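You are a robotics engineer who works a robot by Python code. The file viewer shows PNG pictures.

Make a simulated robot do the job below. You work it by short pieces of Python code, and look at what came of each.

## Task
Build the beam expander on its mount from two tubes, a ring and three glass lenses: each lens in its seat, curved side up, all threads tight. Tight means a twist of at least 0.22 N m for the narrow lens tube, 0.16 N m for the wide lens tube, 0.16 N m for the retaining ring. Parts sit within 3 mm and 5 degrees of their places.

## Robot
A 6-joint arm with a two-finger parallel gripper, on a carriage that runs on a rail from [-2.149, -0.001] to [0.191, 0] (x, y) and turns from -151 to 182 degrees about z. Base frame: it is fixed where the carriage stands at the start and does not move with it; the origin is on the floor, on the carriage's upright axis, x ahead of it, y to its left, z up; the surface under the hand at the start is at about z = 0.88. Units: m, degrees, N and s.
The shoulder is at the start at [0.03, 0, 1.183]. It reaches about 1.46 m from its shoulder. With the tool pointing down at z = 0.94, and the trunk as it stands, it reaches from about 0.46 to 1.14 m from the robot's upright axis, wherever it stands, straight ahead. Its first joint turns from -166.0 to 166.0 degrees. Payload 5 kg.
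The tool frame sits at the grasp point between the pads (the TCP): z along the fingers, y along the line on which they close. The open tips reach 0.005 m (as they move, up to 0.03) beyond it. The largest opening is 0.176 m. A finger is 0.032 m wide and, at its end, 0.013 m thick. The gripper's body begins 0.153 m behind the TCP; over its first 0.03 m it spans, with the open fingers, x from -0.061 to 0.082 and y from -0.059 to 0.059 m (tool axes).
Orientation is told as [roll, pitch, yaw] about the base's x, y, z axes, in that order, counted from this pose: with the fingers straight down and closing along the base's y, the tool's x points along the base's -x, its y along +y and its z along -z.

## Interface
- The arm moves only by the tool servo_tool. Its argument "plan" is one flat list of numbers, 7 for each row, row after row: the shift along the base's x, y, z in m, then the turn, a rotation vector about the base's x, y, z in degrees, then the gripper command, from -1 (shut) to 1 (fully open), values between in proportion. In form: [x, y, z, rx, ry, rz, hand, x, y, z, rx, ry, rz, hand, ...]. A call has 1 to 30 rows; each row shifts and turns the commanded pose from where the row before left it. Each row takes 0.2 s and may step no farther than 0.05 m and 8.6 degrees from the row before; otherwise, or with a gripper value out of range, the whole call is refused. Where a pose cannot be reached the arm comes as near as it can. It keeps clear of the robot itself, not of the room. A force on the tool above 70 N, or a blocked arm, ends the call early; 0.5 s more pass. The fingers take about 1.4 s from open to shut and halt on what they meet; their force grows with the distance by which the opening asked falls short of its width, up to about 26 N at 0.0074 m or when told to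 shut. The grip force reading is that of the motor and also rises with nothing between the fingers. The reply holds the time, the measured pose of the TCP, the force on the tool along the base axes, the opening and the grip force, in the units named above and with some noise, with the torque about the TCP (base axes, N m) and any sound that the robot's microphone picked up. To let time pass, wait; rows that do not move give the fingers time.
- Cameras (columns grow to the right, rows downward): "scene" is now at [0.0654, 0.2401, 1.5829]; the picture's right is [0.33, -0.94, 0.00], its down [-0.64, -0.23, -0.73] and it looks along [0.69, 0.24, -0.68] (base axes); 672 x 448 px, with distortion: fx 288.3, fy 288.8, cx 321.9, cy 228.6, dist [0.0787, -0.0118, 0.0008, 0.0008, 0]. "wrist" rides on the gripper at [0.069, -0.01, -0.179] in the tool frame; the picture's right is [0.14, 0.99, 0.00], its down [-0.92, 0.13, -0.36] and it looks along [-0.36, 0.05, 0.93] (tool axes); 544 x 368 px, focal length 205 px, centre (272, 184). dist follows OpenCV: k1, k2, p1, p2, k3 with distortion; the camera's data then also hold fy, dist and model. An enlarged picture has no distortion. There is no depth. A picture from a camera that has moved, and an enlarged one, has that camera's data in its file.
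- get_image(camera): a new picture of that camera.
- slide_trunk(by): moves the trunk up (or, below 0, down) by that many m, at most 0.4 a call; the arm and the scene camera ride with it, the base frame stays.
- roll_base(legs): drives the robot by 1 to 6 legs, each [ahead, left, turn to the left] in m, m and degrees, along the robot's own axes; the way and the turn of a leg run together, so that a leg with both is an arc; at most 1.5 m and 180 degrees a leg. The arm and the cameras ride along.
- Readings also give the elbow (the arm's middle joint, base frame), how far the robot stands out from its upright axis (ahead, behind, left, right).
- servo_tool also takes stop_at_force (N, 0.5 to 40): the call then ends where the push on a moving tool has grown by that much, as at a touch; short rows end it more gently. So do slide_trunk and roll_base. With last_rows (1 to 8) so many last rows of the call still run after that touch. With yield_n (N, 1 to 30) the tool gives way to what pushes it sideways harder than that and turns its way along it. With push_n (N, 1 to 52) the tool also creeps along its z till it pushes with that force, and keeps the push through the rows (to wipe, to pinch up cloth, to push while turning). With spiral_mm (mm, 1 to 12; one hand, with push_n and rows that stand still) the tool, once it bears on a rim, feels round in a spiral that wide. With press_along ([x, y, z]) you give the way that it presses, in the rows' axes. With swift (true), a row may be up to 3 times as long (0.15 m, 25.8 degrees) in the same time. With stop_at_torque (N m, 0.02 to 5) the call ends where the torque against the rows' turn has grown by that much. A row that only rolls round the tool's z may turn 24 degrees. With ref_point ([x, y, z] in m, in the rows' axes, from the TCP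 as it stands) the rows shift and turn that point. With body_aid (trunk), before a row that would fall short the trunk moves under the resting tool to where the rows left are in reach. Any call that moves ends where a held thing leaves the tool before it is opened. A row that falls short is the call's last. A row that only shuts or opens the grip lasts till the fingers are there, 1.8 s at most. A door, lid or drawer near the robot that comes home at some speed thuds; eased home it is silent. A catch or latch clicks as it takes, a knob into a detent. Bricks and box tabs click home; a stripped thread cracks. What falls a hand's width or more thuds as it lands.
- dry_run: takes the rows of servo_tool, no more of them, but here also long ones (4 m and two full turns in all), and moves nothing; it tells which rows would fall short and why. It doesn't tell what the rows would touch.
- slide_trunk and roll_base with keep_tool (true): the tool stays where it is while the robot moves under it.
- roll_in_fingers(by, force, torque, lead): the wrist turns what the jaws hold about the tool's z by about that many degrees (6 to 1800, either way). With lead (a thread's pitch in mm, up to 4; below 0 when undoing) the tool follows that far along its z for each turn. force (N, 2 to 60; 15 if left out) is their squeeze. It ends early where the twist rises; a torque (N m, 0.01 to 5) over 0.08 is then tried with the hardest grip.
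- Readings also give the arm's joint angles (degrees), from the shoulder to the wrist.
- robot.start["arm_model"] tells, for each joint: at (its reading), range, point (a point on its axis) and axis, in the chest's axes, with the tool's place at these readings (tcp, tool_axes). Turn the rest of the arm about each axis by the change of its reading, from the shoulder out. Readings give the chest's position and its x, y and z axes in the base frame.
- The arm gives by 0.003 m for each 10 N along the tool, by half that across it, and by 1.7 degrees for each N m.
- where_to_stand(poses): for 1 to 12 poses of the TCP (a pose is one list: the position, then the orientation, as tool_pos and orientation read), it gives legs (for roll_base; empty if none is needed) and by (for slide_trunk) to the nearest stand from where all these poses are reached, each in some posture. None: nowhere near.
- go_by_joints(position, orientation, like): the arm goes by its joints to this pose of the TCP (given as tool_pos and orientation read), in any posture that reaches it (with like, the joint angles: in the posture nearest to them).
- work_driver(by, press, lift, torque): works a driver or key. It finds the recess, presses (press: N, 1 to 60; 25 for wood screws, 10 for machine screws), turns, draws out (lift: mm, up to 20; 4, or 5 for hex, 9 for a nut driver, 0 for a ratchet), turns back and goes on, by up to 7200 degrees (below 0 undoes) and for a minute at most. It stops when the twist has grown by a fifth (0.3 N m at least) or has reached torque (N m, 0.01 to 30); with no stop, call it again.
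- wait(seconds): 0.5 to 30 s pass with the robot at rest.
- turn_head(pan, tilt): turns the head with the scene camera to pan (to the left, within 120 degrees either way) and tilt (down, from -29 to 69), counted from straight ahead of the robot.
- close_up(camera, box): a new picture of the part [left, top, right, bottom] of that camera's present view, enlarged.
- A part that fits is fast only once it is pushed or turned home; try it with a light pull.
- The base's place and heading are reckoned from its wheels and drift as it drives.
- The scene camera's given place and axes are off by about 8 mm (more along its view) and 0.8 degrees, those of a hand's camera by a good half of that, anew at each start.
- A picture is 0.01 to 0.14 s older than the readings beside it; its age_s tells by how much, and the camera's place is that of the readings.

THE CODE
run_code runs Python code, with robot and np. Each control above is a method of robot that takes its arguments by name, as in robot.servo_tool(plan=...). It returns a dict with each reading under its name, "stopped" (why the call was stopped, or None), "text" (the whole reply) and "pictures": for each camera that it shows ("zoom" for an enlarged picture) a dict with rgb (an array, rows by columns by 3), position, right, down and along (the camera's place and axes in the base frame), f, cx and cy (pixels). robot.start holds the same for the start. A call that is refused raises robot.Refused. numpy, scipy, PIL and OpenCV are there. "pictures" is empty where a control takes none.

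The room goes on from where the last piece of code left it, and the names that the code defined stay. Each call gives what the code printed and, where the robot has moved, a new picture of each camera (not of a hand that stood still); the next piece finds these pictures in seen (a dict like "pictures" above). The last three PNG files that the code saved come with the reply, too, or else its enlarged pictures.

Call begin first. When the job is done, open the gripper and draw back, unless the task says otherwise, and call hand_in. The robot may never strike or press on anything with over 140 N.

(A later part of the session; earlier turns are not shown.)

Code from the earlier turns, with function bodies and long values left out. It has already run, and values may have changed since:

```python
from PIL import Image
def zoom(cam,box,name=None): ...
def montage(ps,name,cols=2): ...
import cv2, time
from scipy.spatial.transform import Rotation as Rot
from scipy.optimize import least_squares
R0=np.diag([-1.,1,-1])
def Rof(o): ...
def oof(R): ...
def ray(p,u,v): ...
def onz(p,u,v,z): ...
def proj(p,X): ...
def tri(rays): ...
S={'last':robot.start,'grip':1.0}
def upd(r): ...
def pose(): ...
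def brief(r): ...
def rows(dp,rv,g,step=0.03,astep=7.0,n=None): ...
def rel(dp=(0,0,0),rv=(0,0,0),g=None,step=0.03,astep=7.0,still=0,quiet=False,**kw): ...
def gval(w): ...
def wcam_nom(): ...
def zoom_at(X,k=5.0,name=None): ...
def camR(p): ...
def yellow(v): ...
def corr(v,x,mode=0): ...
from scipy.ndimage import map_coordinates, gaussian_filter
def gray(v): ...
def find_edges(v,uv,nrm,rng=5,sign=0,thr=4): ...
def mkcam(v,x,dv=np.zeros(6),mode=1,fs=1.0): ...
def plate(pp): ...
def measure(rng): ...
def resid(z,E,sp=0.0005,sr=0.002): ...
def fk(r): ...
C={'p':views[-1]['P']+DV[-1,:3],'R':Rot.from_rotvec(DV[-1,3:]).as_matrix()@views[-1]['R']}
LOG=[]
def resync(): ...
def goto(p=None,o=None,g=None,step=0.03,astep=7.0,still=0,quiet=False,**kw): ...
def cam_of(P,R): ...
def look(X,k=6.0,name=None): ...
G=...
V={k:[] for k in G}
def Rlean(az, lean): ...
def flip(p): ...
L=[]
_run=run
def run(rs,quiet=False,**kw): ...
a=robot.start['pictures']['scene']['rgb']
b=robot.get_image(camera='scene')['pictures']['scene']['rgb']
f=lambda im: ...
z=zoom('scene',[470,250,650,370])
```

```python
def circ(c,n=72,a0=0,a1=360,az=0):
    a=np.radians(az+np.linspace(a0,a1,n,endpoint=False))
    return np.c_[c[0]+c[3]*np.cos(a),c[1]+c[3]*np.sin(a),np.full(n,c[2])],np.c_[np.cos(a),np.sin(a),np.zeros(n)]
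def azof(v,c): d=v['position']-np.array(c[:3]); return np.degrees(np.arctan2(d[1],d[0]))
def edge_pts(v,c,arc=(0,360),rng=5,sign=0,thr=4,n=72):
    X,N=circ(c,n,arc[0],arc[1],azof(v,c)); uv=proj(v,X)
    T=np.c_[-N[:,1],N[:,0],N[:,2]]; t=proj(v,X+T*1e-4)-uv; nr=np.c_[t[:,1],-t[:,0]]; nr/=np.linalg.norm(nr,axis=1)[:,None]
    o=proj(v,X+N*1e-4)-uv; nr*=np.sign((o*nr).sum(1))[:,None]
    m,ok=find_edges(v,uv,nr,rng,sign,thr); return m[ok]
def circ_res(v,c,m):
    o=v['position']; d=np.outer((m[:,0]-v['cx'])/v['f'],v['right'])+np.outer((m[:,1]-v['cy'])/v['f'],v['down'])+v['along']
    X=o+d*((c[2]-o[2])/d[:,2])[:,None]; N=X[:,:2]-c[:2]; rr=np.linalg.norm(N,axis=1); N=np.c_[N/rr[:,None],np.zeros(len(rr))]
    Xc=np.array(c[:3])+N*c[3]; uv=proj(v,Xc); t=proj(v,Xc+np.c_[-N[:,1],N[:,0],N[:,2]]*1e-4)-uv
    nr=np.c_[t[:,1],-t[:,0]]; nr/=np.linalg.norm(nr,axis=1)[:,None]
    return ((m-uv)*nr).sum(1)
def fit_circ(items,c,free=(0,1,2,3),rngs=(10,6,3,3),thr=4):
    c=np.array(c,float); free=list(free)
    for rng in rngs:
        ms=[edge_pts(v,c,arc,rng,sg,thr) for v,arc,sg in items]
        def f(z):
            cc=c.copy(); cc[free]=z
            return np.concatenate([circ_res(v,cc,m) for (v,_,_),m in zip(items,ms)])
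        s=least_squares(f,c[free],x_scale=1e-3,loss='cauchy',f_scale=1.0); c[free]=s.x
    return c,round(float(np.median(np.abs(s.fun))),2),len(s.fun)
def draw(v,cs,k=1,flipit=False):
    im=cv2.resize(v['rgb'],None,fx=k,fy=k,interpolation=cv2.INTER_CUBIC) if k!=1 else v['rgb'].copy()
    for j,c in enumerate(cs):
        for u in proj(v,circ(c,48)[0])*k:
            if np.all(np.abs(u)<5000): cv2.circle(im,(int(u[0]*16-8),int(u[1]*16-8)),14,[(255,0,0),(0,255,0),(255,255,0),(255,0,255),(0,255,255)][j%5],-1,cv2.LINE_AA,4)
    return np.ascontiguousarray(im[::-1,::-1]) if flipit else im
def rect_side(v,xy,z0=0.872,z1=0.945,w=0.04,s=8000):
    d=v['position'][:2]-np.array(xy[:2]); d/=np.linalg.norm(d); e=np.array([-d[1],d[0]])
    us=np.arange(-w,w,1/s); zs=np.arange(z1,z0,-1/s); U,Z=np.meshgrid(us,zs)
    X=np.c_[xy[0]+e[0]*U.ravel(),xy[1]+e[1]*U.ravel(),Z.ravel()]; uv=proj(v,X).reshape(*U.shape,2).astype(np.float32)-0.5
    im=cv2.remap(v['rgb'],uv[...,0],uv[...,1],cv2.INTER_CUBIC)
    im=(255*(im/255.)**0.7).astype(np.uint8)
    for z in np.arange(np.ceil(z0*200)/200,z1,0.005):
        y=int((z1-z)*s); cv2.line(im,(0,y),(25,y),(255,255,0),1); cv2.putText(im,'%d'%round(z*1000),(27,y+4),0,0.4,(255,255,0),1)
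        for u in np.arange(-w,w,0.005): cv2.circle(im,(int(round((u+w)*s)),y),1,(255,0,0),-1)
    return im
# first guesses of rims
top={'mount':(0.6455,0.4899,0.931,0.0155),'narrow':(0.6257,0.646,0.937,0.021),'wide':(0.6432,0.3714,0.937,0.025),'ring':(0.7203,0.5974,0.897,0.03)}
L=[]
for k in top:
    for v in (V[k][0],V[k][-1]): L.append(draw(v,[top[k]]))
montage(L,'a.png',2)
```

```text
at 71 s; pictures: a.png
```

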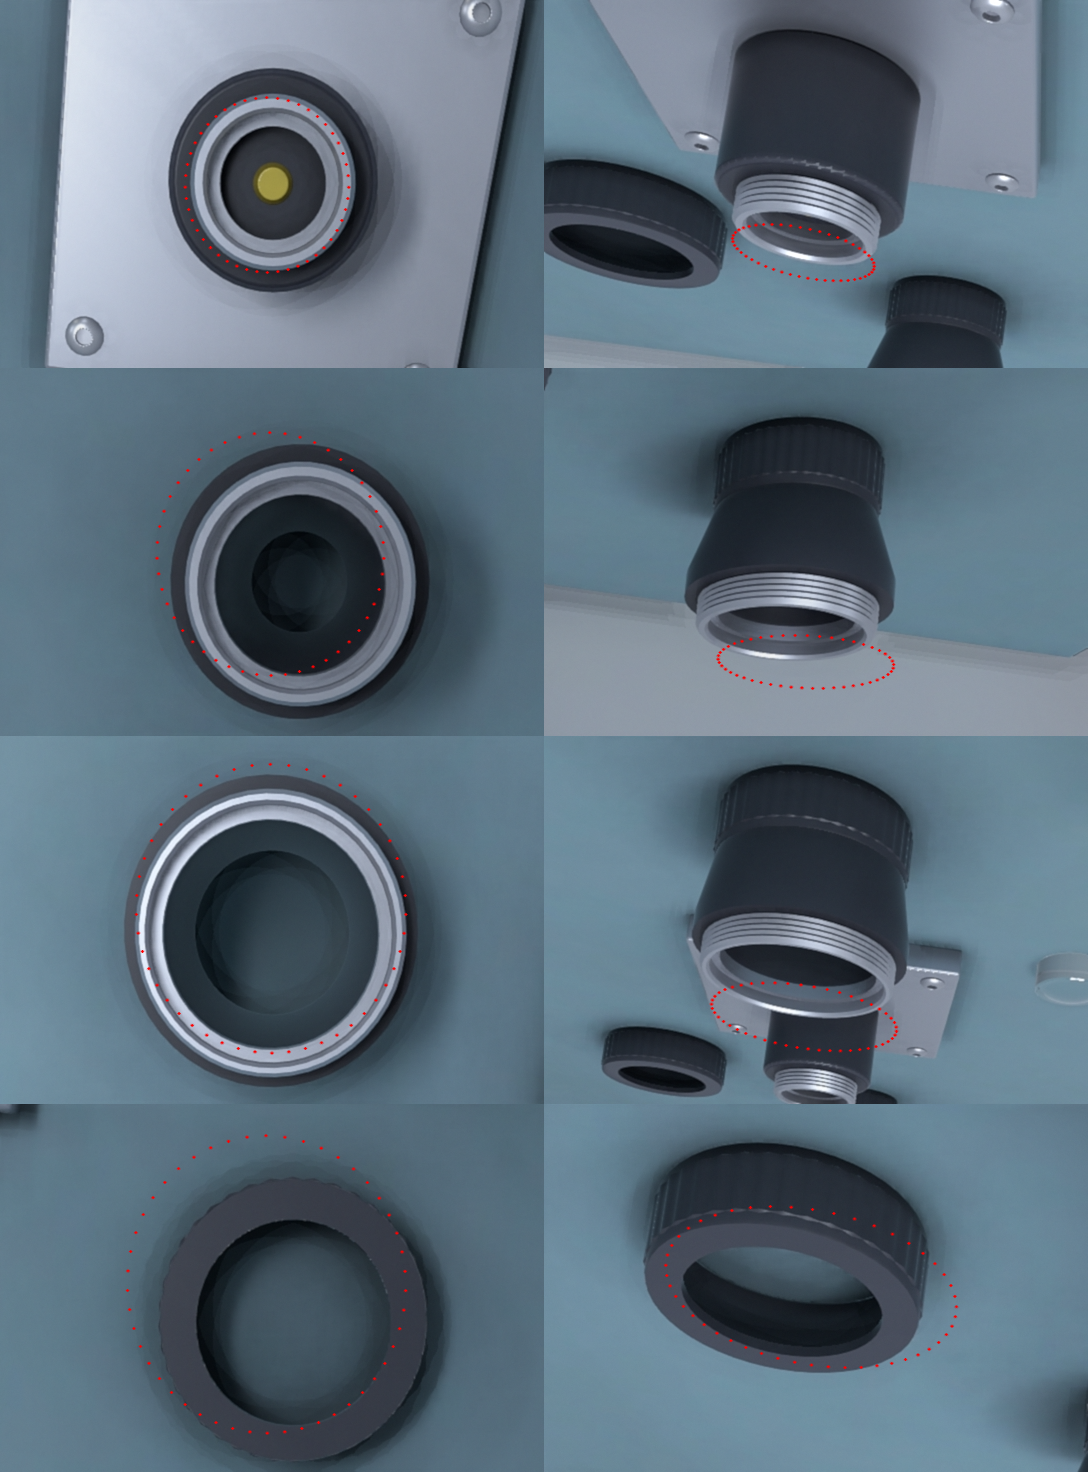

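```python
pk={'mount':((273,183),(804-544,234)),'narrow':((300,584-368),(786-544,632-368)),'wide':((271,933-736),(796-544,979-736)),'ring':((294,1322-1104),(783-544,1297-1104))}
for k,(a,b) in pk.items():
    X,e=tri([ray(V[k][0],*a),ray(V[k][-1],*b)]); print(k,X,np.round(e,4)); top[k]=np.r_[X,top[k][3]]
# radial profiles in top views
def rect_top(v,c,w=0.034,s=8000):
    us=np.arange(-w,w,1/s);U,W=np.meshgrid(us,us)
    X=np.c_[c[0]+W.ravel(),c[1]+U.ravel(),np.full(U.size,c[2])]; uv=proj(v,X).reshape(*U.shape,2).astype(np.float32)-0.5
    return cv2.remap(v['rgb'],uv[...,0],uv[...,1],cv2.INTER_CUBIC)
for k in top:
    v=V[k][0]; rs=np.arange(0.007,0.033,0.00025); pr=[]
    for r_ in rs:
        uv=proj(v,circ(np.r_[top[k][:3],r_])[0]); pr.append(np.median(map_coordinates(gray(v),[uv[:,1]-.5,uv[:,0]-.5],order=1)))
    print(k,' '.join('%.2f:%d'%(a*1000,b) for a,b in zip(rs,pr)))
montage([rect_side(V[k][-1],top[k]) for k in top],'a.png')
```

```text
mount [0.6455 0.4907 0.9261] [0.0009 0.0009]
narrow [0.6296 0.6521 0.9275] [0.0002 0.0002]
wide [0.6469 0.3717 0.9257] [0.0001 0.0001]
ring [0.7264 0.6041 0.8943] [0.0004 0.0004]
mount 7.00:54 7.25:54 7.50:53 7.75:52 8.00:51 8.25:49 8.50:48 8.75:46 9.00:45 9.25:45 9.50:44 9.75:45 10.00:51 10.25:99 10.50:138 10.75:139 11.00:140 11.25:141 11.50:139 11.75:138 12.00:134 12.25:115 12.50:109 12.75:113 13.00:120 13.25:124 13.50:130 13.75:156 14.00:160 14.25:161 14.50:158 14.75:157 15.00:150 15.25:120 15.50:104 15.75:94 16.00:70 16.25:61 16.50:59 16.75:56 17.00:52 17.25:53 17.50:54 17.75:54 18.00:52 18.25:48 18.50:48 18.75:51 19.00:54 19.25:58 19.50:60 19.75:58 20.00:63 20.25:73 20.50:77 20.75:103 21.00:133 21.25:152 21.50:156 21.75:158 22.00:158 22.25:158 22.50:159 22.75:160 23.00:161 23.25:161 23.50:162 23.75:163 24.00:164 24.25:166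 24.50:167 24.75:167 25.00:169 25.25:170 25.50:170 25.75:170 26.00:170 26.25:169 26.50:169 26.75:169 27.00:169 27.25:169 27.50:169 27.75:169 28.00:169 28.25:169 28.50:169 28.75:169 29.00:169 29.25:169 29.50:169 29.75:170 30.00:170 30.25:169 30.50:169 30.75:169 31.00:169 31.25:169 31.50:168 31.75:168 32.00:168 32.25:165 32.50:163 32.75:162
narrow 7.00:19 7.25:19 7.50:18 7.75:17 8.00:15 8.25:15 8.50:15 8.75:15 9.00:18 9.25:28 9.50:33 9.75:34 10.00:34 10.25:33 10.50:33 10.75:32 11.00:32 11.25:32 11.50:32 11.75:31 12.00:31 12.25:31 12.50:30 12.75:30 13.00:30 13.25:30 13.50:30 13.75:30 14.00:30 14.25:30 14.50:30 14.75:30 15.00:30 15.25:30 15.50:31 15.75:31 16.00:33 16.25:45 16.50:73 16.75:104 17.00:103 17.25:104 17.50:107 17.75:111 18.00:111 18.25:109 18.50:108 18.75:100 19.00:111 19.25:115 19.50:119 19.75:118 20.00:125 20.25:141 20.50:140 20.75:135 21.00:133 21.25:138 21.50:133 21.75:118 22.00:111 22.25:91 22.50:60 22.75:52 23.00:50 23.25:50 23.50:47 23.75:46 24.00:47 24.25:47 24.50:49 24.75:53 25.00:56 25.25:62 25.50:72 25.75:81 26.00:86 26.25:88 26.50:88 26.75:89 27.00:90 27.25:90 27.50:90 27.75:91 28.00:92 28.25:93 28.50:94 28.75:95 29.00:95 29.25:96 29.50:96 29.75:96 30.00:97 30.25:97 30.50:98 30.75:98 31.00:99 31.25:99 31.50:99 31.75:99 32.00:99 32.25:99 32.50:100 32.75:100
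wide 7.00:64 7.25:64 7.50:64 7.75:64 8.00:64 8.25:63 8.50:63 8.75:63 9.00:62 9.25:61 9.50:61 9.75:61 10.00:61 10.25:60 10.50:60 10.75:58 11.00:56 11.25:54 11.50:52 11.75:52 12.00:52 12.25:51 12.50:49 12.75:48 13.00:46 13.25:44 13.50:41 13.75:40 14.00:40 14.25:40 14.50:39 14.75:40 15.00:50 15.25:59 15.50:60 15.75:59 16.00:59 16.25:58 16.50:57 16.75:56 17.00:56 17.25:55 17.50:55 17.75:54 18.00:54 18.25:53 18.50:53 18.75:52 19.00:52 19.25:51 19.50:50 19.75:49 20.00:52 20.25:55 20.50:56 20.75:61 21.00:101 21.25:149 21.50:160 21.75:169 22.00:162 22.25:166 22.50:166 22.75:162 23.00:160 23.25:149 23.50:126 23.75:152 24.00:165 24.25:159 24.50:139 24.75:164 25.00:141 25.25:138 25.50:148 25.75:149 26.00:123 26.25:104 26.50:89 26.75:87 27.00:84 27.25:78 27.50:70 27.75:67 28.00:70 28.25:74 28.50:77 28.75:80 29.00:90 29.25:97 29.50:102 29.75:105 30.00:107 30.25:107 30.50:107 30.75:108 31.00:109 31.25:109 31.50:110 31.75:112 32.00:113 32.25:114 32.50:114 32.75:115
ring 7.00:81 7.25:81 7.50:81 7.75:81 8.00:81 8.25:80 8.50:80 8.75:80 9.00:80 9.25:80 9.50:80 9.75:79 10.00:79 10.25:79 10.50:78 10.75:78 11.00:77 11.25:77 11.50:76 11.75:75 12.00:75 12.25:74 12.50:74 12.75:73 13.00:73 13.25:72 13.50:72 13.75:71 14.00:70 14.25:70 14.50:70 14.75:69 15.00:68 15.25:68 15.50:67 15.75:66 16.00:65 16.25:63 16.50:62 16.75:60 17.00:58 17.25:55 17.50:54 17.75:52 18.00:51 18.25:49 18.50:47 18.75:44 19.00:42 19.25:39 19.50:36 19.75:34 20.00:32 20.25:30 20.50:29 20.75:30 21.00:38 21.25:53 21.50:59 21.75:61 22.00:63 22.25:63 22.50:62 22.75:62 23.00:63 23.25:62 23.50:62 23.75:62 24.00:62 24.25:62 24.50:62 24.75:63 25.00:62 25.25:62 25.50:62 25.75:62 26.00:63 26.25:62 26.50:63 26.75:63 27.00:63 27.25:63 27.50:62 27.75:62 28.00:62 28.25:62 28.50:63 28.75:62 29.00:63 29.25:64 29.50:66 29.75:67 30.00:70 30.25:72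 30.50:73 30.75:75 31.00:76 31.25:78 31.50:80 31.75:81 32.00:81 32.25:82 32.50:83 32.75:85
at 71 s; pictures: a.png
```

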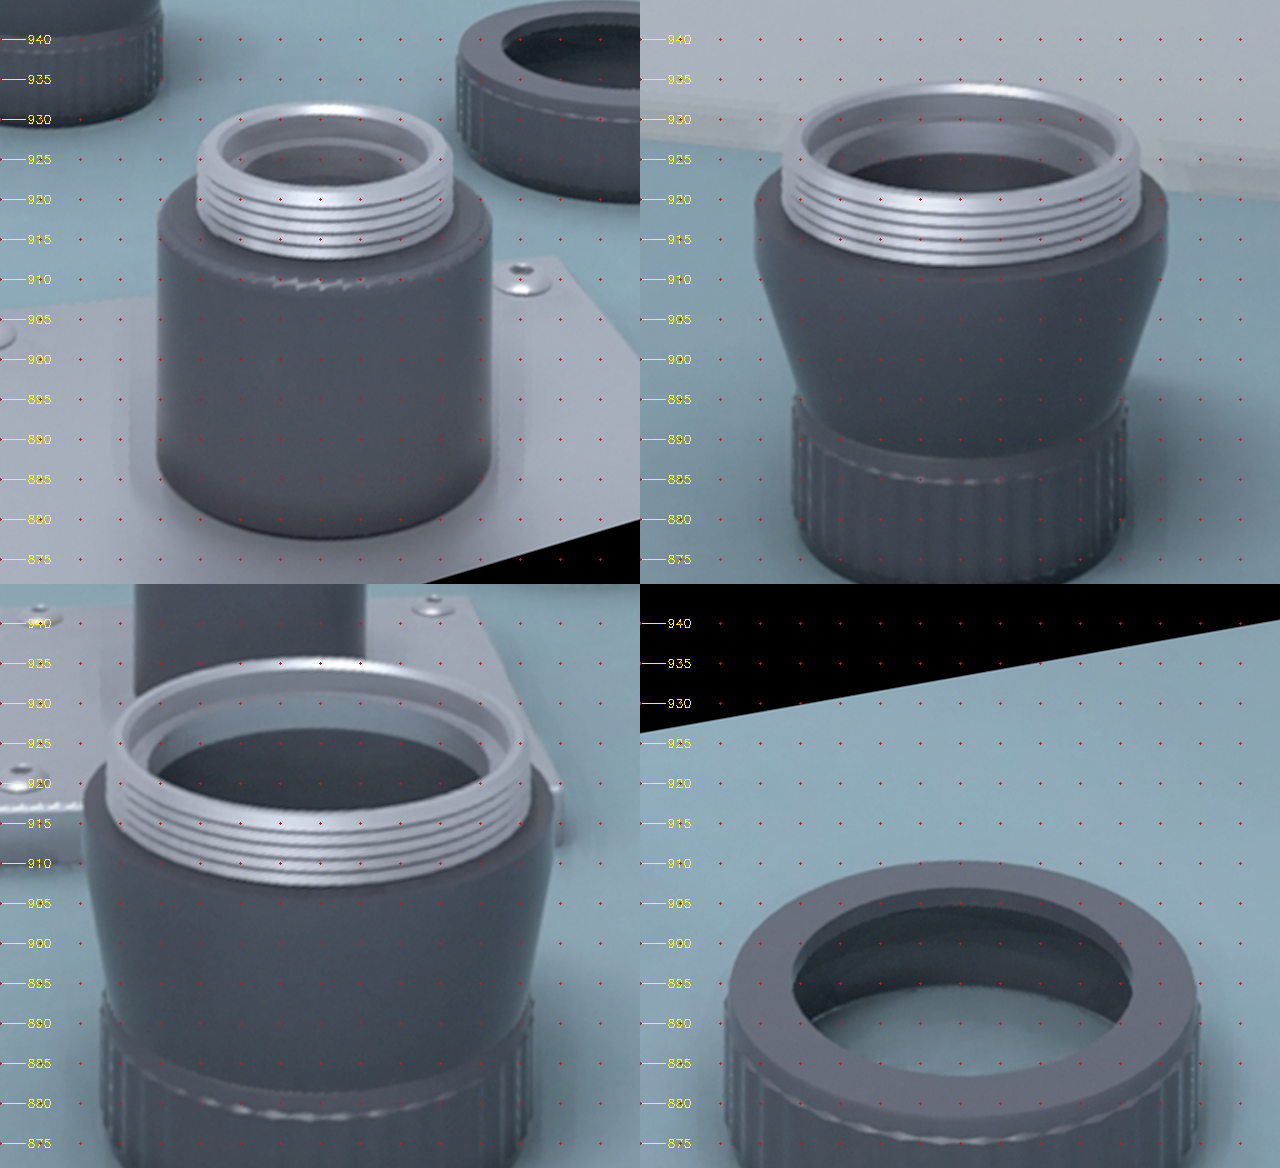

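```python
LZ={}
pk={'small':((283,197),2,(544-294,368-152)),'mid':((806-544,195),2,(544-288,368-170)),'big':((282,558-368),2,(544-(815-544),368-152))}
for k,(a,i,b) in pk.items():
    X,e=tri([ray(V[k][0],*a),ray(V[k][i],*b)]); print(k,X,np.round(e,4)); LZ[k]=X
def enh(im):
    g=im.astype(float); lo,hi=np.percentile(g,1,axis=(0,1)),np.percentile(g,99.3,axis=(0,1))
    return (np.clip((g-lo)/(hi-lo),0,1)*255).astype(np.uint8)
L=[]
for k in LZ:
    L.append(rect_side(V[k][2],LZ[k],0.862,0.908,0.028,12000))
    im=cv2.resize(enh(rect_top(V[k][0],LZ[k],0.028,12000)),(552,552)); 
    for u in np.arange(-0.025,0.026,0.005):
        for w in np.arange(-0.025,0.026,0.005): cv2.circle(im,(int((u+.028)/.056*552),int((w+.028)/.056*552)),1,(255,0,0),-1)
    L.append(im)
montage(L,'a.png')
```

```text
small [0.5573 0.4447 0.8887] [0.0007 0.0007]
mid [0.7912 0.3041 0.8886] [0.0002 0.0002]
big [0.8883 0.5197 0.89  ] [0.0002 0.0002]
at 71 s; pictures: a.png
```

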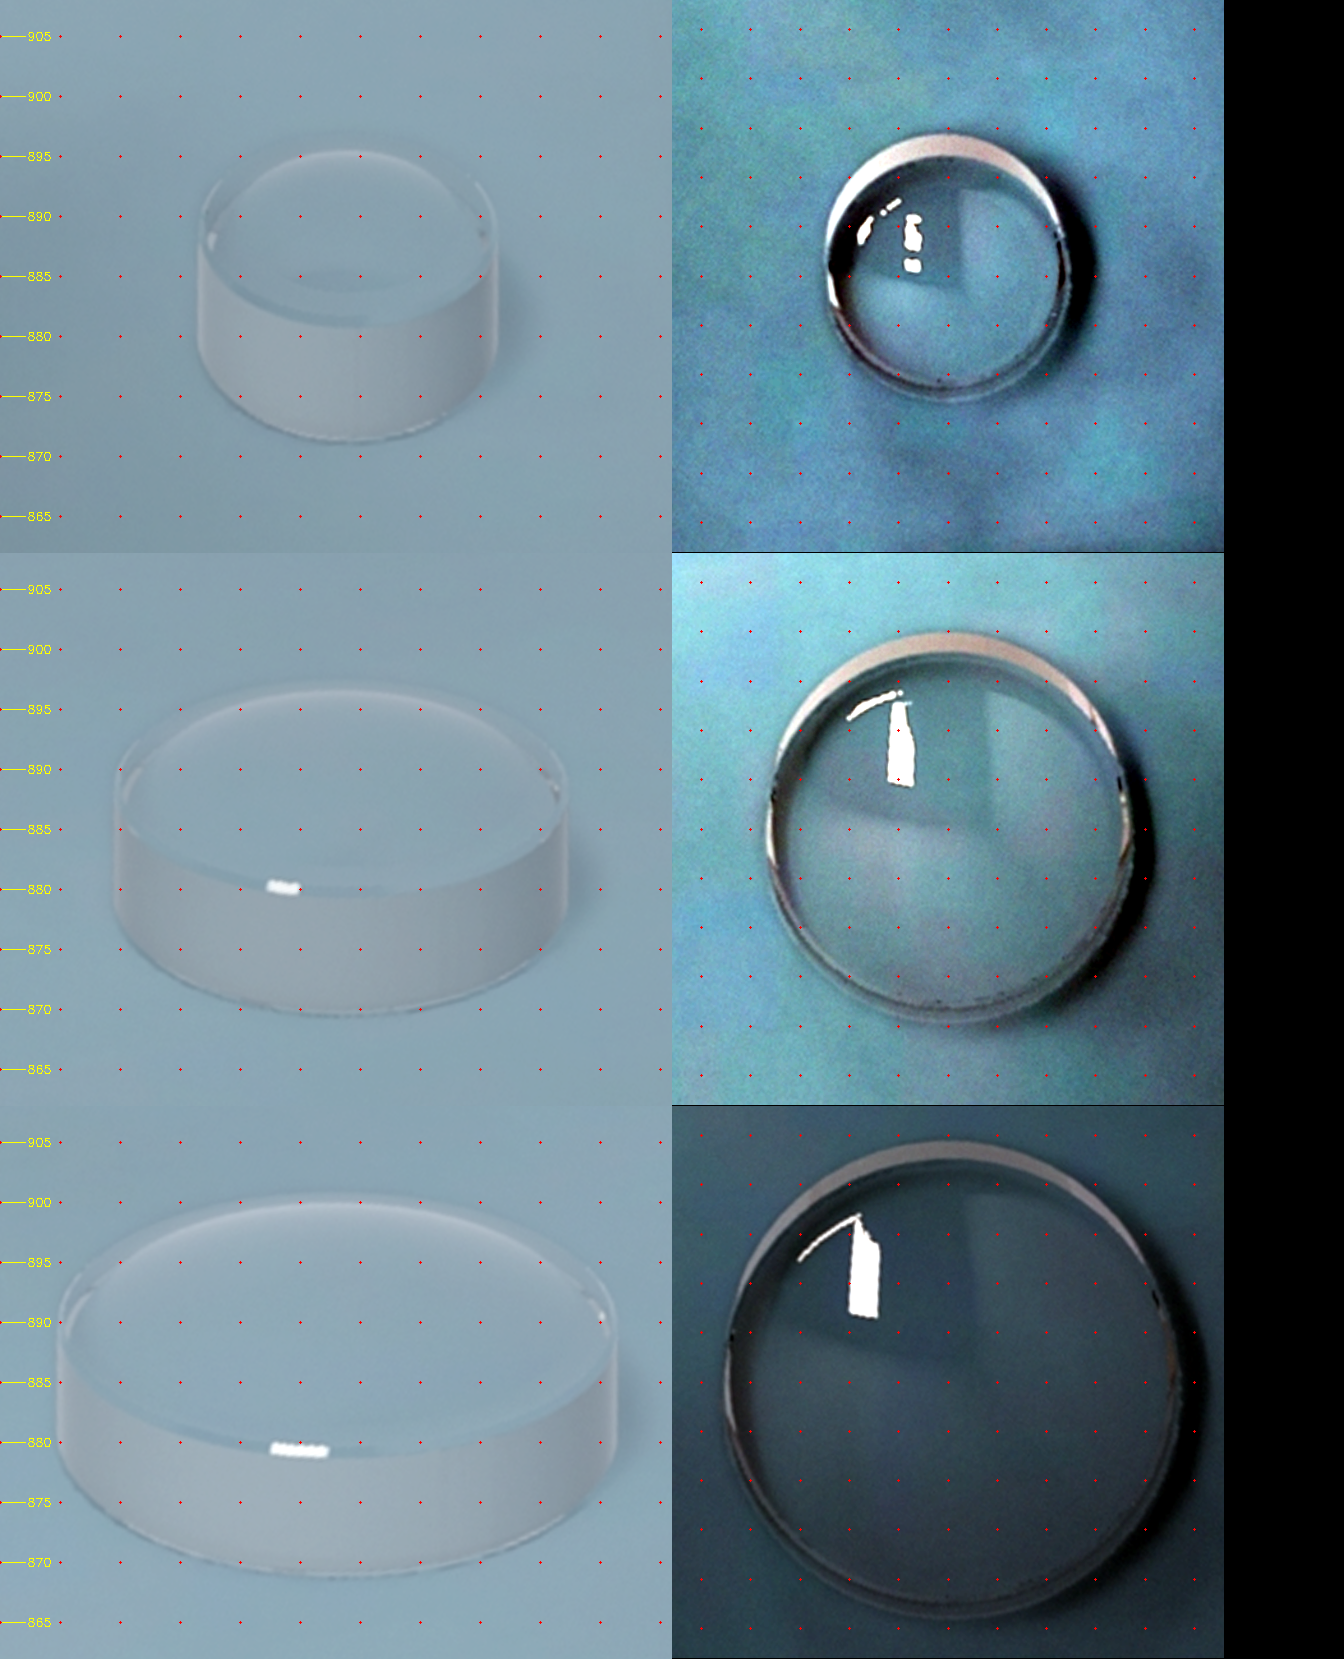

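```python
goto([0.77,0.42,0.97],[0,0,0],quiet=True)
r=run([[0,0,0,0,0,0,gval(0.046)]]); r=run([[0,0,0,0,0,0,gval(0.046)]]*2)
goto([0.77,0.42,0.925],[0,0,0],still=2)
fv=look(C['p']+[0,0,-0.02],3,'a.png')
```

```text
t 74.8 pos [0.7704, 0.4195, 0.9695] ori [-0.1, 0.1, -0.2] F [0.8, 0.4, 0.1] T [-0.04, 0.02, -0.04] gap 0.0458 gf 0.0 stop None
   | mean force: [0.08, 0.04, -0.05]
   | joints allow a turn about the tool's z of: [140.0, -200.0]
   meas-cmd mm [ 0.4 -0.5 -0.5] deg [-0.1  0.1 -0.2]
t 75.3 pos [0.7704, 0.4195, 0.9696] ori [-0.1, 0.1, -0.2] F [0.6, 0.1, -0.1] T [0.01, -0.04, 0.0] gap 0.0453 gf 0.1 stop None
   | mean force: [-0.04, 0.3, -0.24]
   | joints allow a turn about the tool's z of: [140.0, -200.0]
   meas-cmd mm [ 0.4 -0.5 -0.4] deg [-0.1  0.1 -0.2]
t 76.5 pos [0.7701, 0.4205, 0.9248] ori [-0.1, 0.1, -0.2] F [-0.3, 0.6, -0.6] T [0.0, 0.06, -0.03] gap 0.0453 gf 0.1 stop None
   | mean force: [0.11, -0.14, -0.67]
   | joints allow a turn about the tool's z of: [140.0, -200.0]
   meas-cmd mm [ 0.1  0.5 -0.2] deg [-0.1  0.1 -0.2]
at 76 s; pictures: scene, wrist, a.png
```

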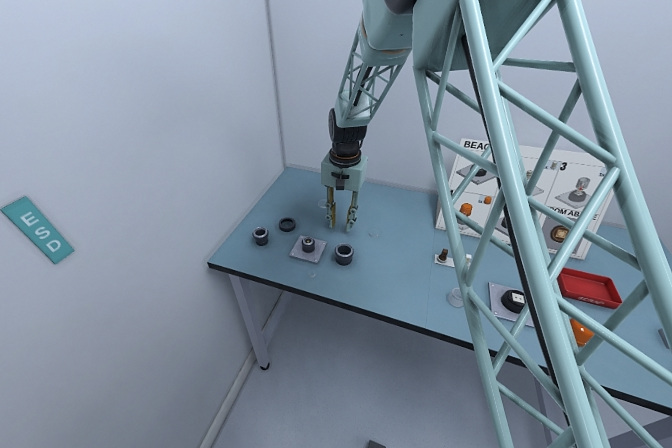

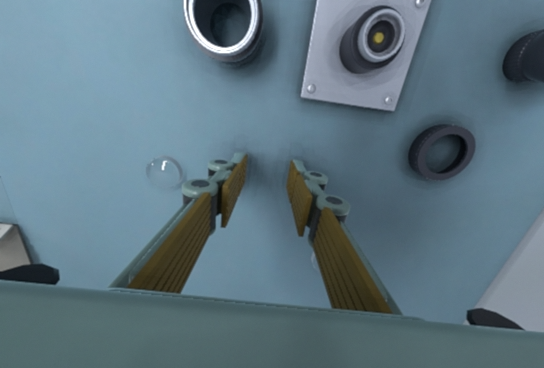

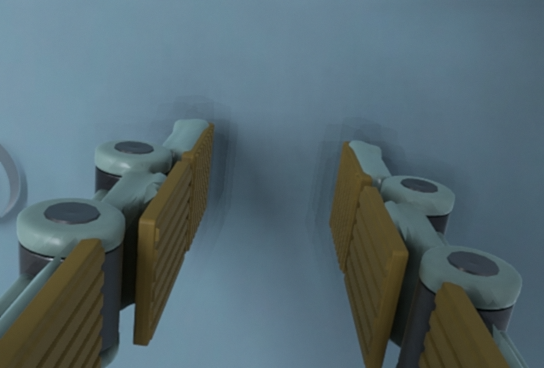

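```python
def touch_down(dist,F=2.5,step=0.001,g=None,quiet=False):
    g=S['grip'] if g is None else g
    n=int(np.ceil(dist/step)); 
    return run([[0,0,-dist/n,0,0,0,g]]*n,stop_at_force=F,quiet=quiet)
goto([0.77,0.42,0.914],still=1,quiet=True)
r=touch_down(0.02,2.5,0.001)
r=upd(robot.wait(seconds=0.6)); brief(r)
fv=look(C['p']+[0,0,-0.02],3,'a.png'); print(fv['P'])
```

```text
t 78.8 pos [0.7709, 0.4199, 0.9091] ori [-0.1, 0.1, -0.2] F [-0.3, 0.1, 1.0] T [0.03, 0.01, 0.0] gap 0.0453 gf 0.1 stop stopped in row 6: the force on the tool changed by as much as was asked; the commanded pose now lies on the row's line, as far along as the tool got
   | joints allow a turn about the tool's z of: [140.0, -200.0]
   | stopped in row 6: the force on the tool changed by as much as was asked; the commanded pose now lies on the row's line, as far along as the tool got
   meas-cmd mm [0. 0. 0.] deg [0. 0. 0.]
t 79.4 pos [0.7709, 0.4199, 0.9091] ori [-0.1, 0.1, -0.2] F [0.2, 1.2, 0.1] T [-0.01, 0.0, 0.0] gap 0.0453 gf 0.0 stop None
   | mean force: [0.13, 0.19, 0.32]
[0.7713 0.4206 0.9093]
at 79 s; pictures: scene, wrist, a.png
```

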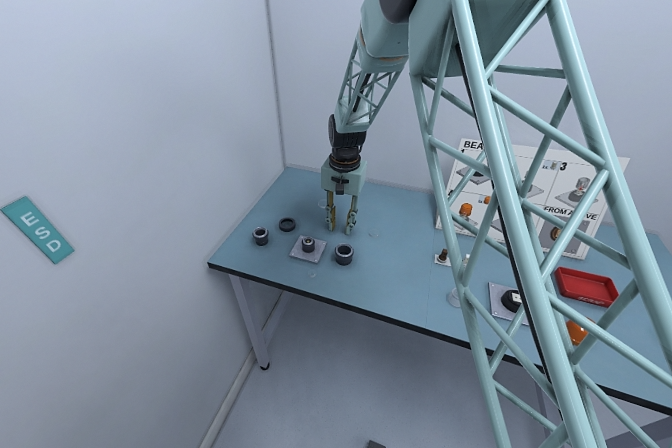

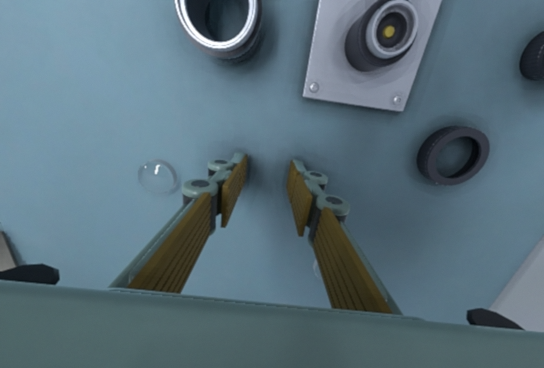

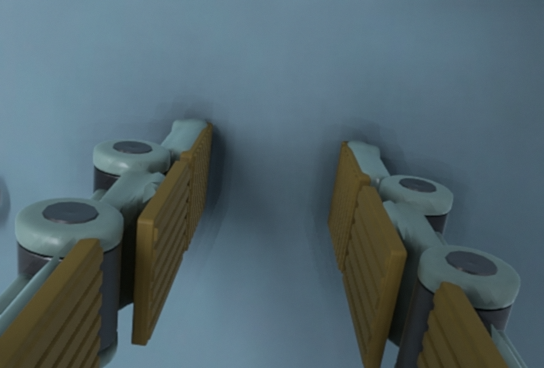

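```python
import re
def meanF(r):
    return np.array(r.get('mean force',r['force']),float)
def run(rs,quiet=False,**kw):
    r=None
    for i in range(0,len(rs),30):
        ch=rs[i:i+30]
        r=upd(robot.servo_tool(plan=[float(x) for row in ch for x in row],**kw))
        P,R=pose(); txt=r['text']
        m=re.search(r'stopped in row (\d+)',txt)
        if m and "lies on the row's line" in txt and 'last_rows' not in kw:
            n=int(m.group(1)); p0=C['p'].copy(); Ra=C['R'].copy()
            dp=np.sum([row[:3] for row in ch[:n]],0); dr=np.sum([row[3:6] for row in ch[:n]],0)
            if np.linalg.norm(dp)>1e-6:
                u=dp/np.linalg.norm(dp); C['p']=p0+u*((P-p0)@u)
            if np.linalg.norm(dr)>1e-3: C['R']=R.copy()
            S['grip']=ch[n-1][6]
        else:
            S['grip']=ch[-1][6]
            for row in ch:
                C['p']=C['p']+np.array(row[:3]); C['R']=Rot.from_rotvec(row[3:6],degrees=True).as_matrix()@C['R']
            if r['stopped'] or 'out of reach' in txt or any(k in kw for k in('push_n','yield_n','ref_point')):
                resync(); quiet=False
        LOG.append((C['p'].copy(),P,Rot.from_matrix(R@C['R'].T).as_rotvec(degrees=True)))
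        if r['stopped'] or 'out of reach' in txt: break
    if not quiet or r['stopped']: brief(r); print('   cmd',C['p'],'meas-cmd mm',((LOG[-1][1]-LOG[-1][0])*1000).round(1),'deg',LOG[-1][2].round(2))
    return r
def brief(r):
    print('t',r.get('time_s'),'pos',r.get('tool_pos'),'ori',r.get('orientation'),'F',r.get('force'),'mF',r.get('mean force'),'T',r.get('ft_torque'),'gap',r.get('finger_gap'),'gf',r.get('grasp_force'))
    known=('time_s','tool_pos','orientation','force:','mean force','joints allow','ft_torque','finger_gap','grasp_force','joint angles','elbow','trunk travel','robot x','stands out','chest','head pan')
    for l in r['text'].split('\n'):
        if not l.startswith(known): print('   |',l)
C['p'][:2]=[0.77,0.42]; C['R']=R0.copy()
def probe(step=0.0005,Fmax=3.0,nmax=12,base=None):
    out=[]
    for i in range(nmax):
        r=rel([0,0,-step],still=1,quiet=True); r=upd(robot.wait(seconds=0.6)); F=meanF(r)
        print('  cmd z %.4f meas'%C['p'][2],r['tool_pos'],'F',F,'T',r['ft_torque'],'gap',r['finger_gap']); out.append((C['p'][2],F[2]))
        if F[2]>Fmax: break
    return out
o=probe()
```

```text
cmd z 0.9086 meas [0.7709, 0.4199, 0.909] F [-0.48  0.04  2.47] T [0.07, -0.01, 0.03] gap 0.0453
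  cmd z 0.9081 meas [0.7709, 0.4199, 0.909] F [-0.31  0.1   2.49] T [0.04, 0.03, 0.0] gap 0.0453
  cmd z 0.9076 meas [0.7709, 0.4199, 0.909] F [-0.27 -0.47  5.37] T [0.07, 0.0, -0.04] gap 0.0453
at 83 s; pictures: scene, wrist
```

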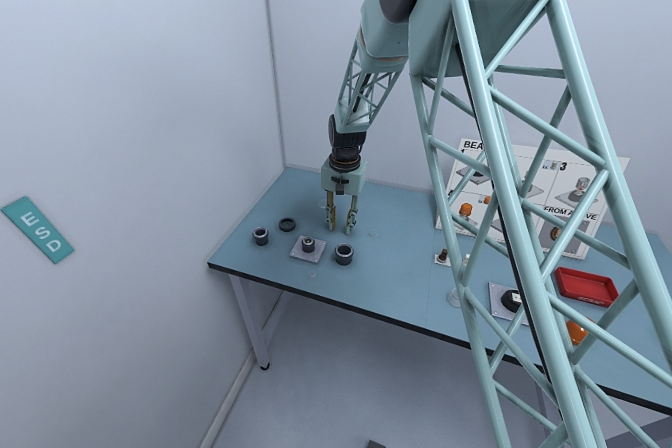

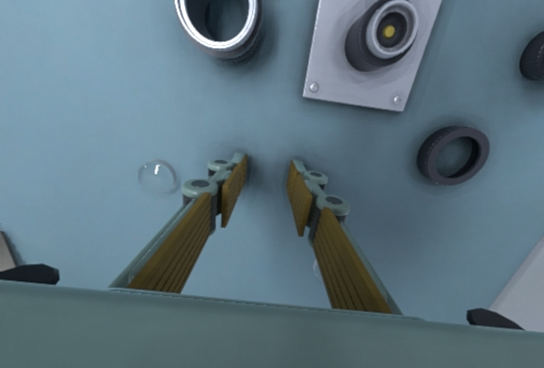

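```python
FV={45:fv}
for w in (0.025,0.060):
    goto([0.77,0.42,0.916],quiet=True)
    run([[0,0,0,0,0,0,gval(w)]],quiet=True); run([[0,0,0,0,0,0,gval(w)]]*2,quiet=True)
    r=touch_down(0.012,3,0.001)
    o=probe(Fmax=3)
    FV[int(w*1000)]=look(C['p']+[0,0,-0.025],4); print(FV[int(w*1000)]['P'])
goto([0.77,0.42,0.93],quiet=True)
montage([FV[25],FV[60]],'a.png')
for w,v in FV.items(): print(w,v['f'],v['cx'],v['cy'])
```

```text
t 87.2 pos [0.7707, 0.4201, 0.9091] ori [-0.1, 0.1, -0.2] F [1.2, 0.4, 0.5] mF None T [0.01, 0.03, -0.01] gap 0.0254 gf 0.1
   | stopped in row 9: the force on the tool changed by as much as was asked; the commanded pose now lies on the row's line, as far along as the tool got
   cmd [0.77   0.42   0.9091] meas-cmd mm [0.7 0.1 0. ] deg [-0.1  0.1 -0.2]
  cmd z 0.9086 meas [0.7708, 0.4201, 0.9091] F [0.05 0.01 0.15] T [-0.03, 0.0, 0.01] gap 0.0254
  cmd z 0.9081 meas [0.7708, 0.4201, 0.909] F [-0.14 -0.32  2.38] T [-0.03, 0.0, 0.02] gap 0.0254
  cmd z 0.9076 meas [0.7708, 0.4201, 0.909] F [-0.09  0.5   2.74] T [0.03, -0.01, 0.03] gap 0.0254
  cmd z 0.9071 meas [0.7708, 0.4201, 0.909] F [-0.11 -0.43  5.1 ] T [-0.02, -0.02, 0.01] gap 0.0254
[0.7705 0.4198 0.9097]
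t 95.9 pos [0.7707, 0.4208, 0.9087] ori [0.0, 0.0, -0.2] F [-0.4, 0.1, 0.5] mF None T [0.01, 0.03, -0.03] gap 0.0603 gf 0.0
   | stopped in row 10: the force on the tool changed by as much as was asked; the commanded pose now lies on the row's line, as far along as the tool got
   cmd [0.77   0.42   0.9087] meas-cmd mm [0.7 0.8 0. ] deg [ 0.   0.  -0.2]
  cmd z 0.9082 meas [0.7707, 0.4208, 0.9086] F [-0.2  -0.12  2.44] T [0.01, 0.0, 0.05] gap 0.0603
  cmd z 0.9077 meas [0.7707, 0.4208, 0.9086] F [-0.03 -0.53  2.49] T [0.05, 0.0, -0.02] gap 0.0603
  cmd z 0.9072 meas [0.7707, 0.4209, 0.9086] F [-0.05 -0.29  4.67] T [0.0, 0.02, 0.0] gap 0.0603
[0.7708 0.4209 0.9096]
45 615.5 285.7 213.7
25 820.6 290.0 235.2
60 820.6 293.2 234.4
at 100 s; pictures: scene, wrist, a.png
```

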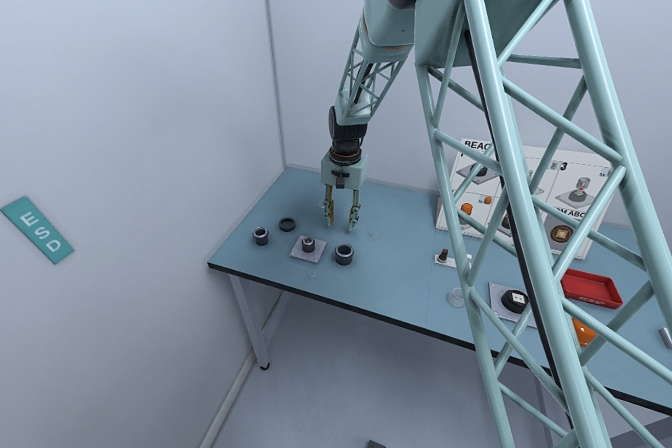

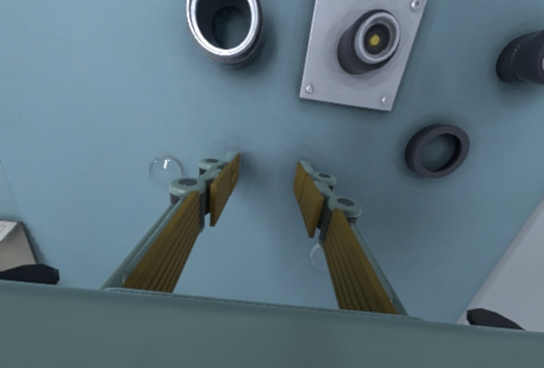

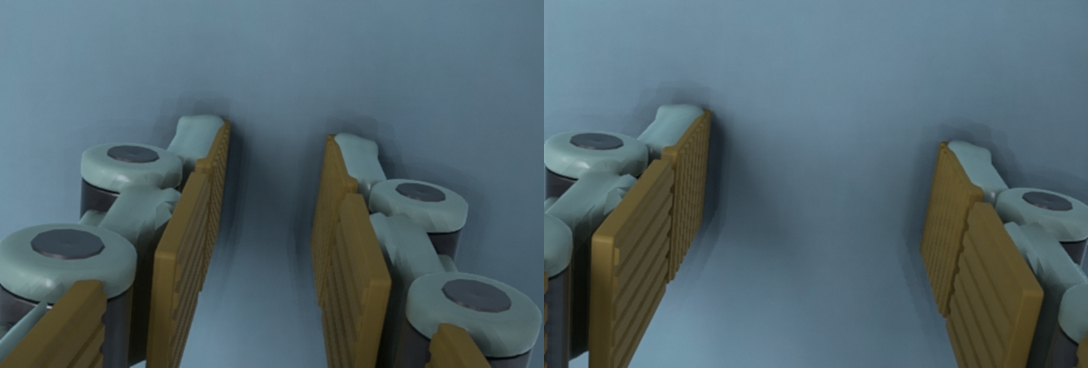

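```python
def toolview(v):
    q=cam_of(np.zeros(3),np.eye(3)); q.update(rgb=v['rgb'],f=v['f'],cx=v['cx'],cy=v['cy']); return q
for w,pts in ((25,[(230,121),(329,134),(311,250)]),(60,[(710-544,110),(942-544,142),(921-544,250)])):
    t=toolview(FV[w])
    for p in pts: print(w,p,onz(t,*p,0.030)*1000)
L=[]
for w,gp in ((25,0.0254),(60,0.0603)):
    t=toolview(FV[w]); im=cv2.resize(FV[w]['rgb'],None,fx=2,fy=2,interpolation=cv2.INTER_CUBIC)
    for sy in (-1,1):
        for sx in (-1,1):
            for z in (0.03,0.02,0.01,0.0):
                u=proj(t,np.array([sx*0.016,sy*gp/2,z]))[0]*2; cv2.circle(im,(int(u[0]),int(u[1])),2,(255,0,0),-1)
    L.append(im[150:700])
montage(L,'a.png',1)
```

```text
25 (230, 121) [ 15.6253 -13.1543  30.    ]
25 (329, 134) [15.5862 13.1731 30.    ]
25 (311, 250) [-17.9707  13.1675  30.    ]
60 (166, 110) [ 16.0166 -30.8648  30.    ]
60 (398, 142) [15.5169 30.8645 30.    ]
60 (377, 250) [-15.9045  30.6156  30.    ]
at 100 s; pictures: a.png
```

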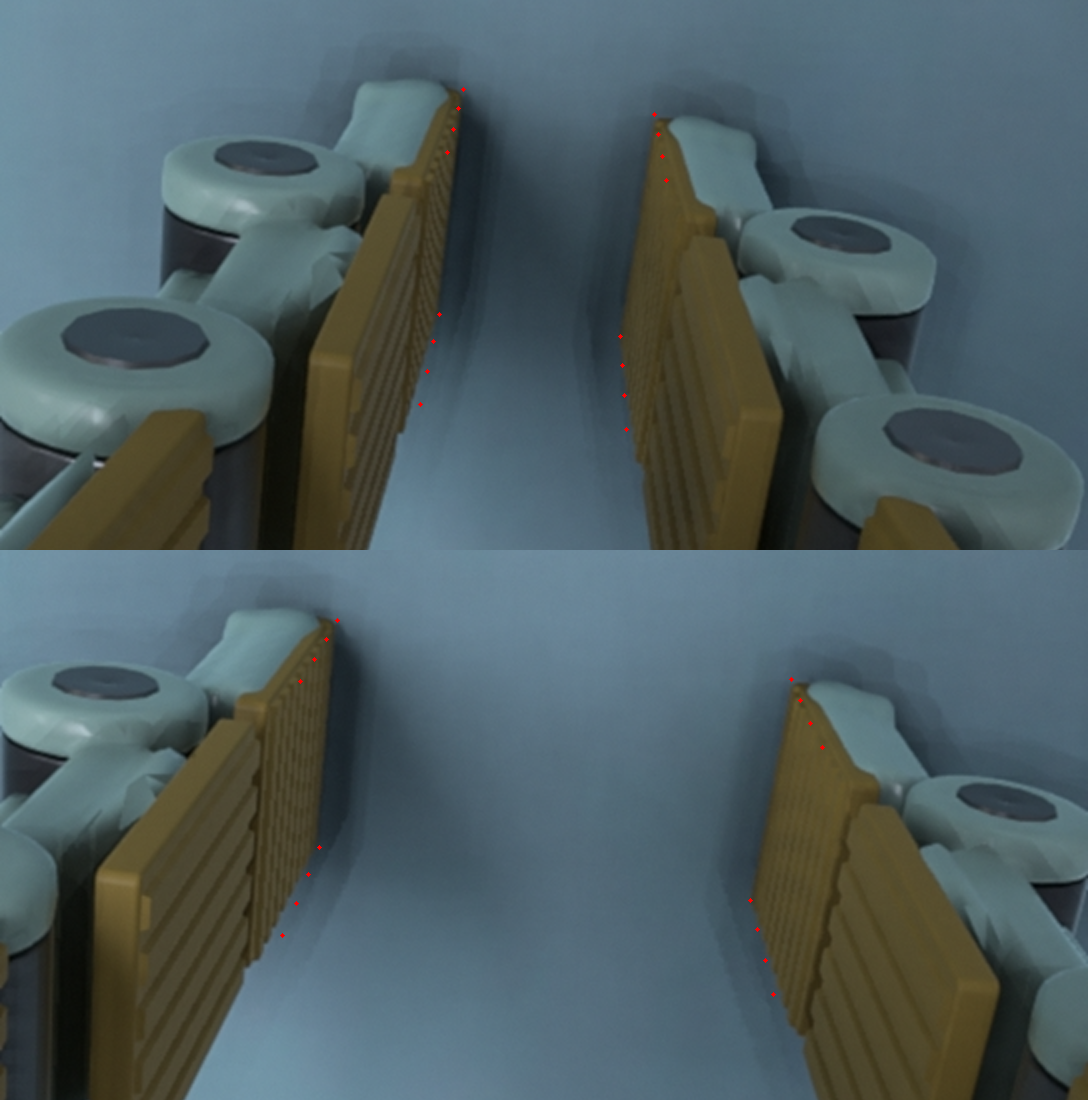

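```python
ZT=0.879; TIP=0.030
def redch(v):
    im=v['rgb'].astype(float); q=dict(v); q['g']=gaussian_filter(im[...,0]*1.5-0.5*im[...,2],1.0); return q
def fit_lens(v,xy,r,zb,h=0.009,rngs=(12,6,3,3),free=(0,1)):
    q=redch(v); p=np.array([xy[0],xy[1],r,h])
    for rng in rngs:
        cb=np.array([p[0],p[1],zb,p[2]]); ct=np.array([p[0],p[1],zb+p[3],p[2]])
        mb=edge_pts(q,cb,(-70,70),rng,-1,2.0,50); mt=edge_pts(q,ct,(-55,55),min(rng,6),1,2.0,40)
        fr=list(free)
        def f(z):
            pp=p.copy(); pp[fr]=z
            return np.r_[circ_res(q,np.array([pp[0],pp[1],zb,pp[2]]),mb),circ_res(q,np.array([pp[0],pp[1],zb+pp[3],pp[2]]),mt)]
        s=least_squares(f,p[fr],x_scale=1e-3,loss='cauchy'); p[fr]=s.x
    return p,round(float(np.median(np.abs(s.fun))),2),len(mb),len(mt)
def crop(im,v,X,k,half=130):
    u=proj(v,np.array(X[:3]))[0]*k; x0=int(np.clip(u[0]-half*k,0,im.shape[1]-2*half*k)); y0=int(np.clip(u[1]-half*k,0,im.shape[0]-2*half*k))
    return im[y0:y0+2*half*k,x0:x0+2*half*k]
goto([0.77,0.42,1.0],[0,0,0],quiet=True)
goto([0.5573,0.4447,1.0],g=gval(0.037),quiet=True)
goto([0.5573,0.4447,0.94],still=3)
v=look([0.5573,0.4447,0.884]); 
p=fit_lens(v,LZ['small'],0.0125,ZT,free=(0,1,2,3)); print(p,v['P'])
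p=p[0]
Image.fromarray(draw(v,[(p[0],p[1],ZT,p[2]),(p[0],p[1],ZT+p[3],p[2])],2)).save('a.png')
```

```text
t 104.0 pos [0.5565, 0.4445, 0.9403] ori [-0.2, -0.1, -0.2] F [0.5, 0.1, 1.2] mF [0.25, 0.2, -0.43] T [-0.01, -0.04, 0.0] gap 0.0371 gf 0.1
   cmd [0.5573 0.4447 0.94  ] meas-cmd mm [-0.8 -0.2  0.3] deg [-0.2 -0.1 -0.2]
(array([0.5578, 0.4455, 0.0126, 0.0089]), 0.05, 50, 40) [0.5574 0.4447 0.9409]
at 104 s; pictures: scene, wrist, a.png
```

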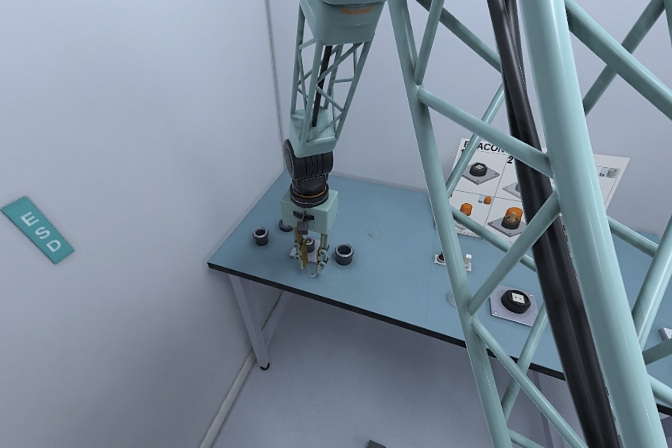

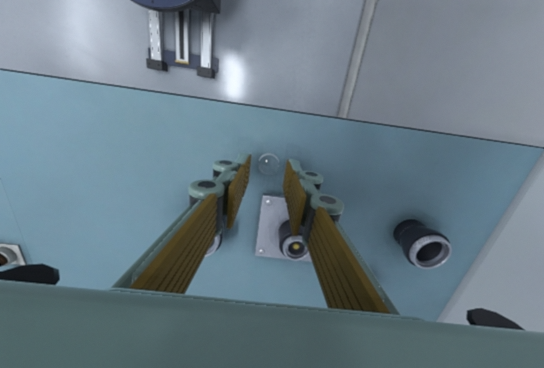

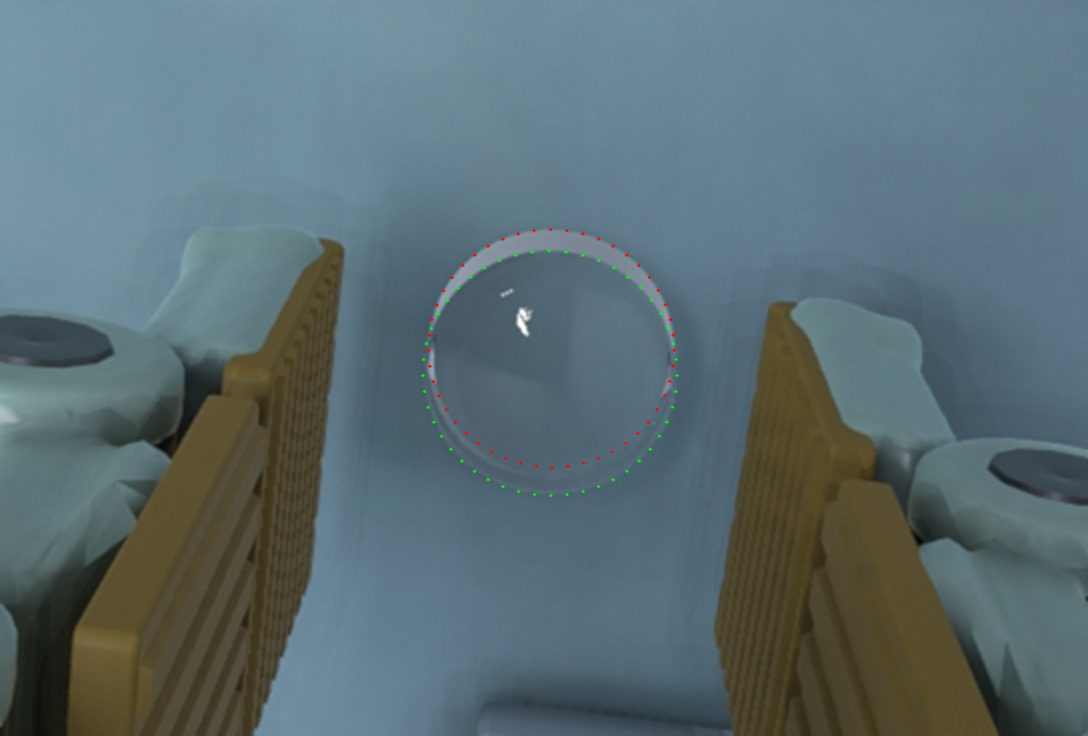

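```python
def in_tool(v,X): return v['R'].T@(np.array(X[:3])-v['P'])
goto([0.5577,0.4454,0.9135],step=0.01,still=3)
v=look([0.5577,0.4454,0.884]); p=fit_lens(v,p[:2],0.0126,ZT)[0]; print(p,v['P'],in_tool(v,[p[0],p[1],ZT])*1000)
def grip(w,quiet=False):
    g=gval(w) if w>0 else -1.0
    run([[0,0,0,0,0,0,g]],quiet=True); return run([[0,0,0,0,0,0,g]]*3,quiet=quiet)
grip(0.029); grip(0.0205)
v1=look([0.5577,0.4454,0.884]); p1=fit_lens(v1,p[:2],0.0126,ZT); print(p1,in_tool(v1,[*p1[0][:2],ZT])*1000)
montage([v,v1],'a.png')
```

```text
t 105.3 pos [0.5592, 0.4443, 0.9153] ori [-0.2, -0.1, -0.2] F [-0.4, -0.2, -0.3] mF [0.28, 0.11, -0.37] T [0.0, -0.01, -0.03] gap 0.0371 gf 0.1
   cmd [0.5577 0.4454 0.9135] meas-cmd mm [ 1.5 -1.1  1.8] deg [-0.2 -0.1 -0.2]
[0.5585 0.4449 0.0126 0.009 ] [0.559  0.4448 0.9153] [ 0.5766  0.305  36.3085]
t 106.6 pos [0.5591, 0.4443, 0.9152] ori [-0.2, -0.1, -0.2] F [-0.4, -0.3, 0.1] mF [-0.19, 0.04, -0.2] T [0.0, -0.03, -0.02] gap 0.0293 gf 0.2
   cmd [0.5577 0.4454 0.9135] meas-cmd mm [ 1.4 -1.1  1.7] deg [-0.2 -0.1 -0.2]
t 108.1 pos [0.5591, 0.4443, 0.9151] ori [-0.2, -0.1, -0.2] F [-0.1, -0.4, 0.3] mF [-0.07, -0.05, -0.12] T [-0.01, -0.02, -0.03] gap 0.0254 gf 12.6
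   cmd [0.5577 0.4454 0.9135] meas-cmd mm [ 1.4 -1.1  1.6] deg [-0.2 -0.1 -0.2]
(array([0.5584, 0.4445, 0.0126, 0.009 ]), 0.13, 50, 40) [ 0.5401 -0.0688 36.1612]
at 108 s; pictures: scene, wrist, a.png
```

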